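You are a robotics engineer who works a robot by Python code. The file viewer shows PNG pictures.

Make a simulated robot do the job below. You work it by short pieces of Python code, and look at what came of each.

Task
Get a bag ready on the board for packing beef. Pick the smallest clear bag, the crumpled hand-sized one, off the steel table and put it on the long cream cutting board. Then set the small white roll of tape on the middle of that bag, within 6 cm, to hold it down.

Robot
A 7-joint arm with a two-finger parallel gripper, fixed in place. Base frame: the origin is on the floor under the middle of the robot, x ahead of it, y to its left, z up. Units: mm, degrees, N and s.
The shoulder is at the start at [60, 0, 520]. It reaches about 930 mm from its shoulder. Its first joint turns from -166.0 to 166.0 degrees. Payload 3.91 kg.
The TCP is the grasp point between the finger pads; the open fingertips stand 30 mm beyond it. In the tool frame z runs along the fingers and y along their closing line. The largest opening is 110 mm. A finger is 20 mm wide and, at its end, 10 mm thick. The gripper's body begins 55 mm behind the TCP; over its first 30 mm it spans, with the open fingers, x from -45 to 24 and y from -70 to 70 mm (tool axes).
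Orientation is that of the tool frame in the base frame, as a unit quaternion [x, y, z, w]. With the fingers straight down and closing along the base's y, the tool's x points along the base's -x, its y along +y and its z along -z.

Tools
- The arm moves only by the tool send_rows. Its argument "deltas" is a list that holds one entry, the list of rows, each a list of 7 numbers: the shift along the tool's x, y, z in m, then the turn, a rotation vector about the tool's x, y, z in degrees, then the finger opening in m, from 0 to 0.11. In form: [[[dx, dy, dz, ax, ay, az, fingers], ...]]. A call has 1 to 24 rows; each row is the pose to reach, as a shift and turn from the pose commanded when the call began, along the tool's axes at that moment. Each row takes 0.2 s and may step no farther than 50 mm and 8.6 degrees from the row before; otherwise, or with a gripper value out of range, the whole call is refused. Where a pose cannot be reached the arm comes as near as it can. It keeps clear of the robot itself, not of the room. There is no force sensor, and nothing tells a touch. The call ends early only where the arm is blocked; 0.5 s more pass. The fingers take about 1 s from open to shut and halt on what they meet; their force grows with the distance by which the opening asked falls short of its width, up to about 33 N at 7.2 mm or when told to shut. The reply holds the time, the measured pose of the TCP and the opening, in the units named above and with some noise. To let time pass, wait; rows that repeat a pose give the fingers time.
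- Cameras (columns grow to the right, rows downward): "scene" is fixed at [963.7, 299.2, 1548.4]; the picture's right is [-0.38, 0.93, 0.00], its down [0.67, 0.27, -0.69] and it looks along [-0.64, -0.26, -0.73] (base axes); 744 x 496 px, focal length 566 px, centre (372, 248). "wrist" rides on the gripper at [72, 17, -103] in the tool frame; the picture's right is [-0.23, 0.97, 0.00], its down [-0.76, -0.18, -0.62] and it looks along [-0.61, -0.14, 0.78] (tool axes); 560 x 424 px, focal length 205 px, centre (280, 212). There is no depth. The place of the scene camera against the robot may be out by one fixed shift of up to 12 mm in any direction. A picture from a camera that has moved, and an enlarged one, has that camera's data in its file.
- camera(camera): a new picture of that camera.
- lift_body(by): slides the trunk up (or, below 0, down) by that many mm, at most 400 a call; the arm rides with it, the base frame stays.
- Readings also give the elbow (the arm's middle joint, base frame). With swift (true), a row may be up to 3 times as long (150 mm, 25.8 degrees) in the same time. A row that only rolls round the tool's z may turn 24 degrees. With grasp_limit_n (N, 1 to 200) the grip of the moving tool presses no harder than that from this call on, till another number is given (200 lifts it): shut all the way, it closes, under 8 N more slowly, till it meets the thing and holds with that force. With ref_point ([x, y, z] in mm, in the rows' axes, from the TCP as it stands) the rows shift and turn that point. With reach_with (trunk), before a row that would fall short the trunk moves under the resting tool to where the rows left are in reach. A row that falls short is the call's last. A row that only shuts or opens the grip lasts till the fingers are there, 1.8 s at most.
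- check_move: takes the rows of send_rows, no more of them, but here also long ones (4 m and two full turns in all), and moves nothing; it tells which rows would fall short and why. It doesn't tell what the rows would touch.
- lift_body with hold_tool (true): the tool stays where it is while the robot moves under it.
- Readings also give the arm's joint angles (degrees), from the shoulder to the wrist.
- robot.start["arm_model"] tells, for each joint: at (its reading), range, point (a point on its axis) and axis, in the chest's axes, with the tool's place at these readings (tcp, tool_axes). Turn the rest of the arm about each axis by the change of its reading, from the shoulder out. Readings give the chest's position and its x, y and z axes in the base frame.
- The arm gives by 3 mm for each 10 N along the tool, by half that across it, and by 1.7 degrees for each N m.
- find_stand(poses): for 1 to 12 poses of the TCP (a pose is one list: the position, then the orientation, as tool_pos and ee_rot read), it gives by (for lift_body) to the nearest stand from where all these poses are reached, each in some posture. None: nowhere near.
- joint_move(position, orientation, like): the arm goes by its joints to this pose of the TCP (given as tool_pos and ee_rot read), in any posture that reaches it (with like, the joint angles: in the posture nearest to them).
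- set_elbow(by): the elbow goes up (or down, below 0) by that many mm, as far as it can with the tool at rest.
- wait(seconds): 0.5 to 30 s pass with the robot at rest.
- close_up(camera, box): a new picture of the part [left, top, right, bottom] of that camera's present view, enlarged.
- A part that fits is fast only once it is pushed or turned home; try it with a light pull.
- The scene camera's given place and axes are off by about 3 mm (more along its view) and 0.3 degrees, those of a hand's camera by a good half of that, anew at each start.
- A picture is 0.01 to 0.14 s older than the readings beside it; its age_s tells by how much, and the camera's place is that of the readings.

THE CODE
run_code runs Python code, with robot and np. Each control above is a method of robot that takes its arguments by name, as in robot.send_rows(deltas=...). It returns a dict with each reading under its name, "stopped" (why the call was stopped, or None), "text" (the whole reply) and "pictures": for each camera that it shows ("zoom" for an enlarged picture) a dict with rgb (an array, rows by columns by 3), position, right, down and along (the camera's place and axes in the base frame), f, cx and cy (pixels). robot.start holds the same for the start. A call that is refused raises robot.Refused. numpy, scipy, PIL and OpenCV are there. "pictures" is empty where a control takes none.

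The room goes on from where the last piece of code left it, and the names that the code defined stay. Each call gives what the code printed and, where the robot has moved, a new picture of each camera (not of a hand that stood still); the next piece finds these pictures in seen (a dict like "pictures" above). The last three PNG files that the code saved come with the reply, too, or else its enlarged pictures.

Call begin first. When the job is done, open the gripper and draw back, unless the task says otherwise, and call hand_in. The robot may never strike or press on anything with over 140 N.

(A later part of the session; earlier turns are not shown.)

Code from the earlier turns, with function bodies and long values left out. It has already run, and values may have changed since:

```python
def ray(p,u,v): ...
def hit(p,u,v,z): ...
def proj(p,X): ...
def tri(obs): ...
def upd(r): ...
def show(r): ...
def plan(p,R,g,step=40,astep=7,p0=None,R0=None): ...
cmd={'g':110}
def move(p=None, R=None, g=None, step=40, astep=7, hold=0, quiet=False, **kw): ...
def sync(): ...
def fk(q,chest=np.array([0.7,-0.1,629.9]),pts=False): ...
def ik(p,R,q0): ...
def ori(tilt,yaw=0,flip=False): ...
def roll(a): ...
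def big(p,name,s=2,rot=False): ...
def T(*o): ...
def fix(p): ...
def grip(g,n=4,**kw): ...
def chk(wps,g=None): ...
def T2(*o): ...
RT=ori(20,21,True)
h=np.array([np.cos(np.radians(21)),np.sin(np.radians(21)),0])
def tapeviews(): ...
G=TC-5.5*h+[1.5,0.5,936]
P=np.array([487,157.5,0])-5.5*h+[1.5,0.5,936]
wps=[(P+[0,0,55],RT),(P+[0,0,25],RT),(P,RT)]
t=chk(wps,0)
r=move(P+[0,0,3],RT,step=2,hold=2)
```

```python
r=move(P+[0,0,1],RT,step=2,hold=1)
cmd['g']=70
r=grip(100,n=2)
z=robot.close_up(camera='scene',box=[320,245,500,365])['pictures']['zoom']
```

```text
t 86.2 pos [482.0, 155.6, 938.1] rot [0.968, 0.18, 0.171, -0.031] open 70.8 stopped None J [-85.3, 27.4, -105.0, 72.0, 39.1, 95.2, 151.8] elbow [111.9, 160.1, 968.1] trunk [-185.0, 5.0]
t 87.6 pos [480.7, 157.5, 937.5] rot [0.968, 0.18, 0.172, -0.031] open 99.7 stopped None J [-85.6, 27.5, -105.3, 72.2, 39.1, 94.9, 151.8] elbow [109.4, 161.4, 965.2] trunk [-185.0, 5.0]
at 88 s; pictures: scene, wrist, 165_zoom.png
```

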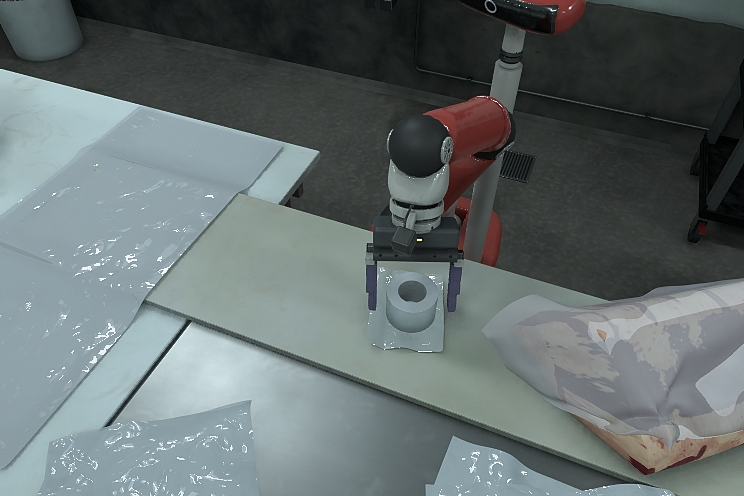

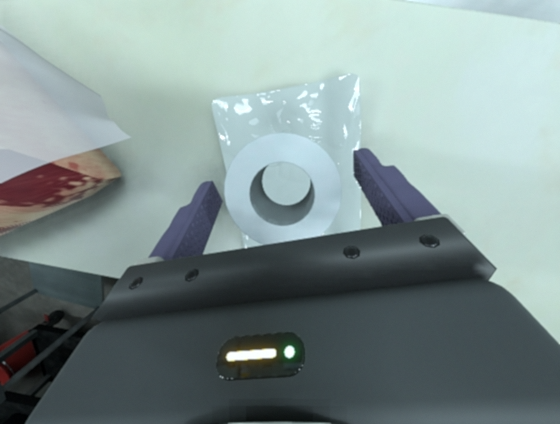

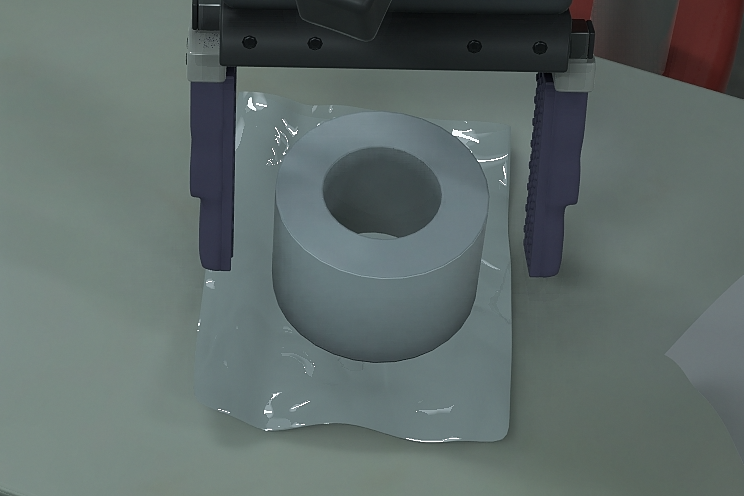

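```python
wps=[(P+[-12,-5,60],RT),([420,110,1040],ori(34,22,True))]
t=chk(wps,110)
if t.startswith('every'):
    r=move(*wps[0],g=110,step=12); r=move(*wps[1],step=20,hold=1)
    robot.wait(seconds=4)
    A3=fix(robot.camera(camera='wrist')['pictures']['wrist'])
    c=proj(A3,[485,152,905]); l=int(c[0]-90); t=int(c[1]-68)
    ZA3=fix(robot.close_up(camera='wrist',box=[l,t,l+180,t+136])['pictures']['zoom'])
    ZS3=robot.close_up(camera='scene',box=[320,245,500,365])['pictures']['zoom']
```

```text
every row is in reach
t 89.2 pos [469.2, 150.7, 995.8] rot [0.968, 0.18, 0.172, -0.031] open 109.8 stopped None J [-77.1, 24.7, -100.4, 57.9, 39.1, 104.9, 155.7] elbow [130.1, 136.9, 972.1] trunk [-185.0, 5.0]
t 91.1 pos [417.3, 111.2, 1041.0] rot [0.938, 0.183, 0.288, -0.056] open 109.8 stopped None J [-103.6, 24.0, -131.9, 69.2, 43.1, 97.4, 148.1] elbow [54.3, 132.9, 981.8] trunk [-185.0, 5.0]
at 95 s; pictures: scene, wrist, 172_zoom.png, 173_zoom.png
```

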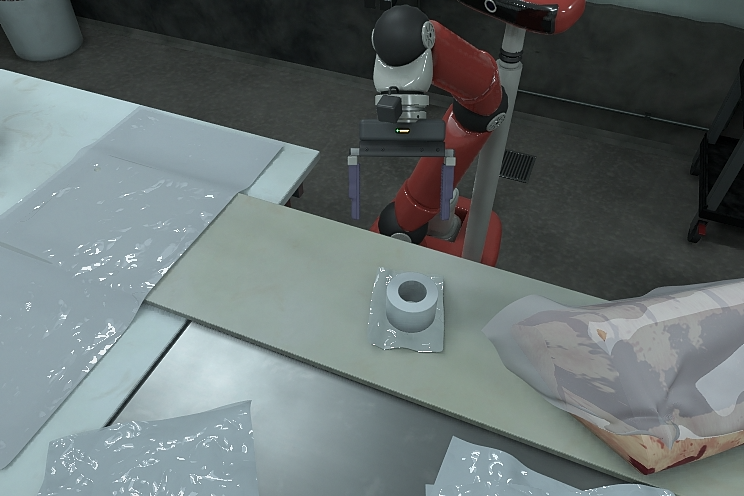

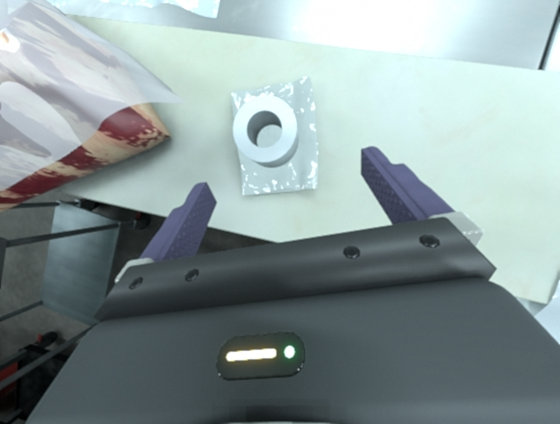

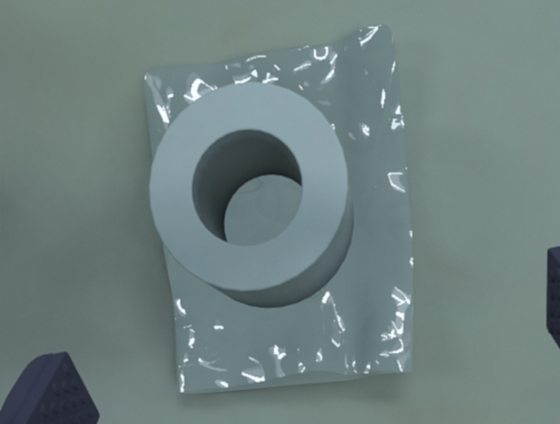

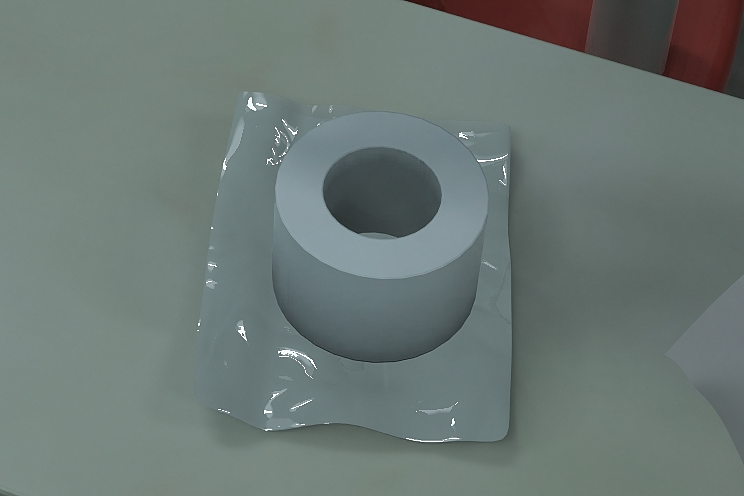

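```python
cs=np.array([T2((ZA3,390,27,1),(ZS3,195,396,1))[0],T2((ZA3,144,70,1),(ZS3,506,438,1))[0],T2((ZA3,412,372,1),(ZS3,241,92,1))[0],T2((ZA3,180,393,1),(ZS3,511,127,1))[0]])
tc=T2((ZA3,247.5,188,1),(ZS3,382,193,1))[0]
print(cs,cs.mean(0),tc,np.linalg.norm((tc-cs.mean(0))[:2]))
```

```text
[[561.1 125.2 902.9]
 [534.4 224.2 896.6]
 [432.3  89.6 903.8]
 [404.2 185.6 894.9]] [483.  156.2 899.5] [483.9 161.  936.5] 4.909367112175681
at 95 s; pictures: none, as the robot has not moved
```

Request:
hand_in()

```text
Handed in.
```

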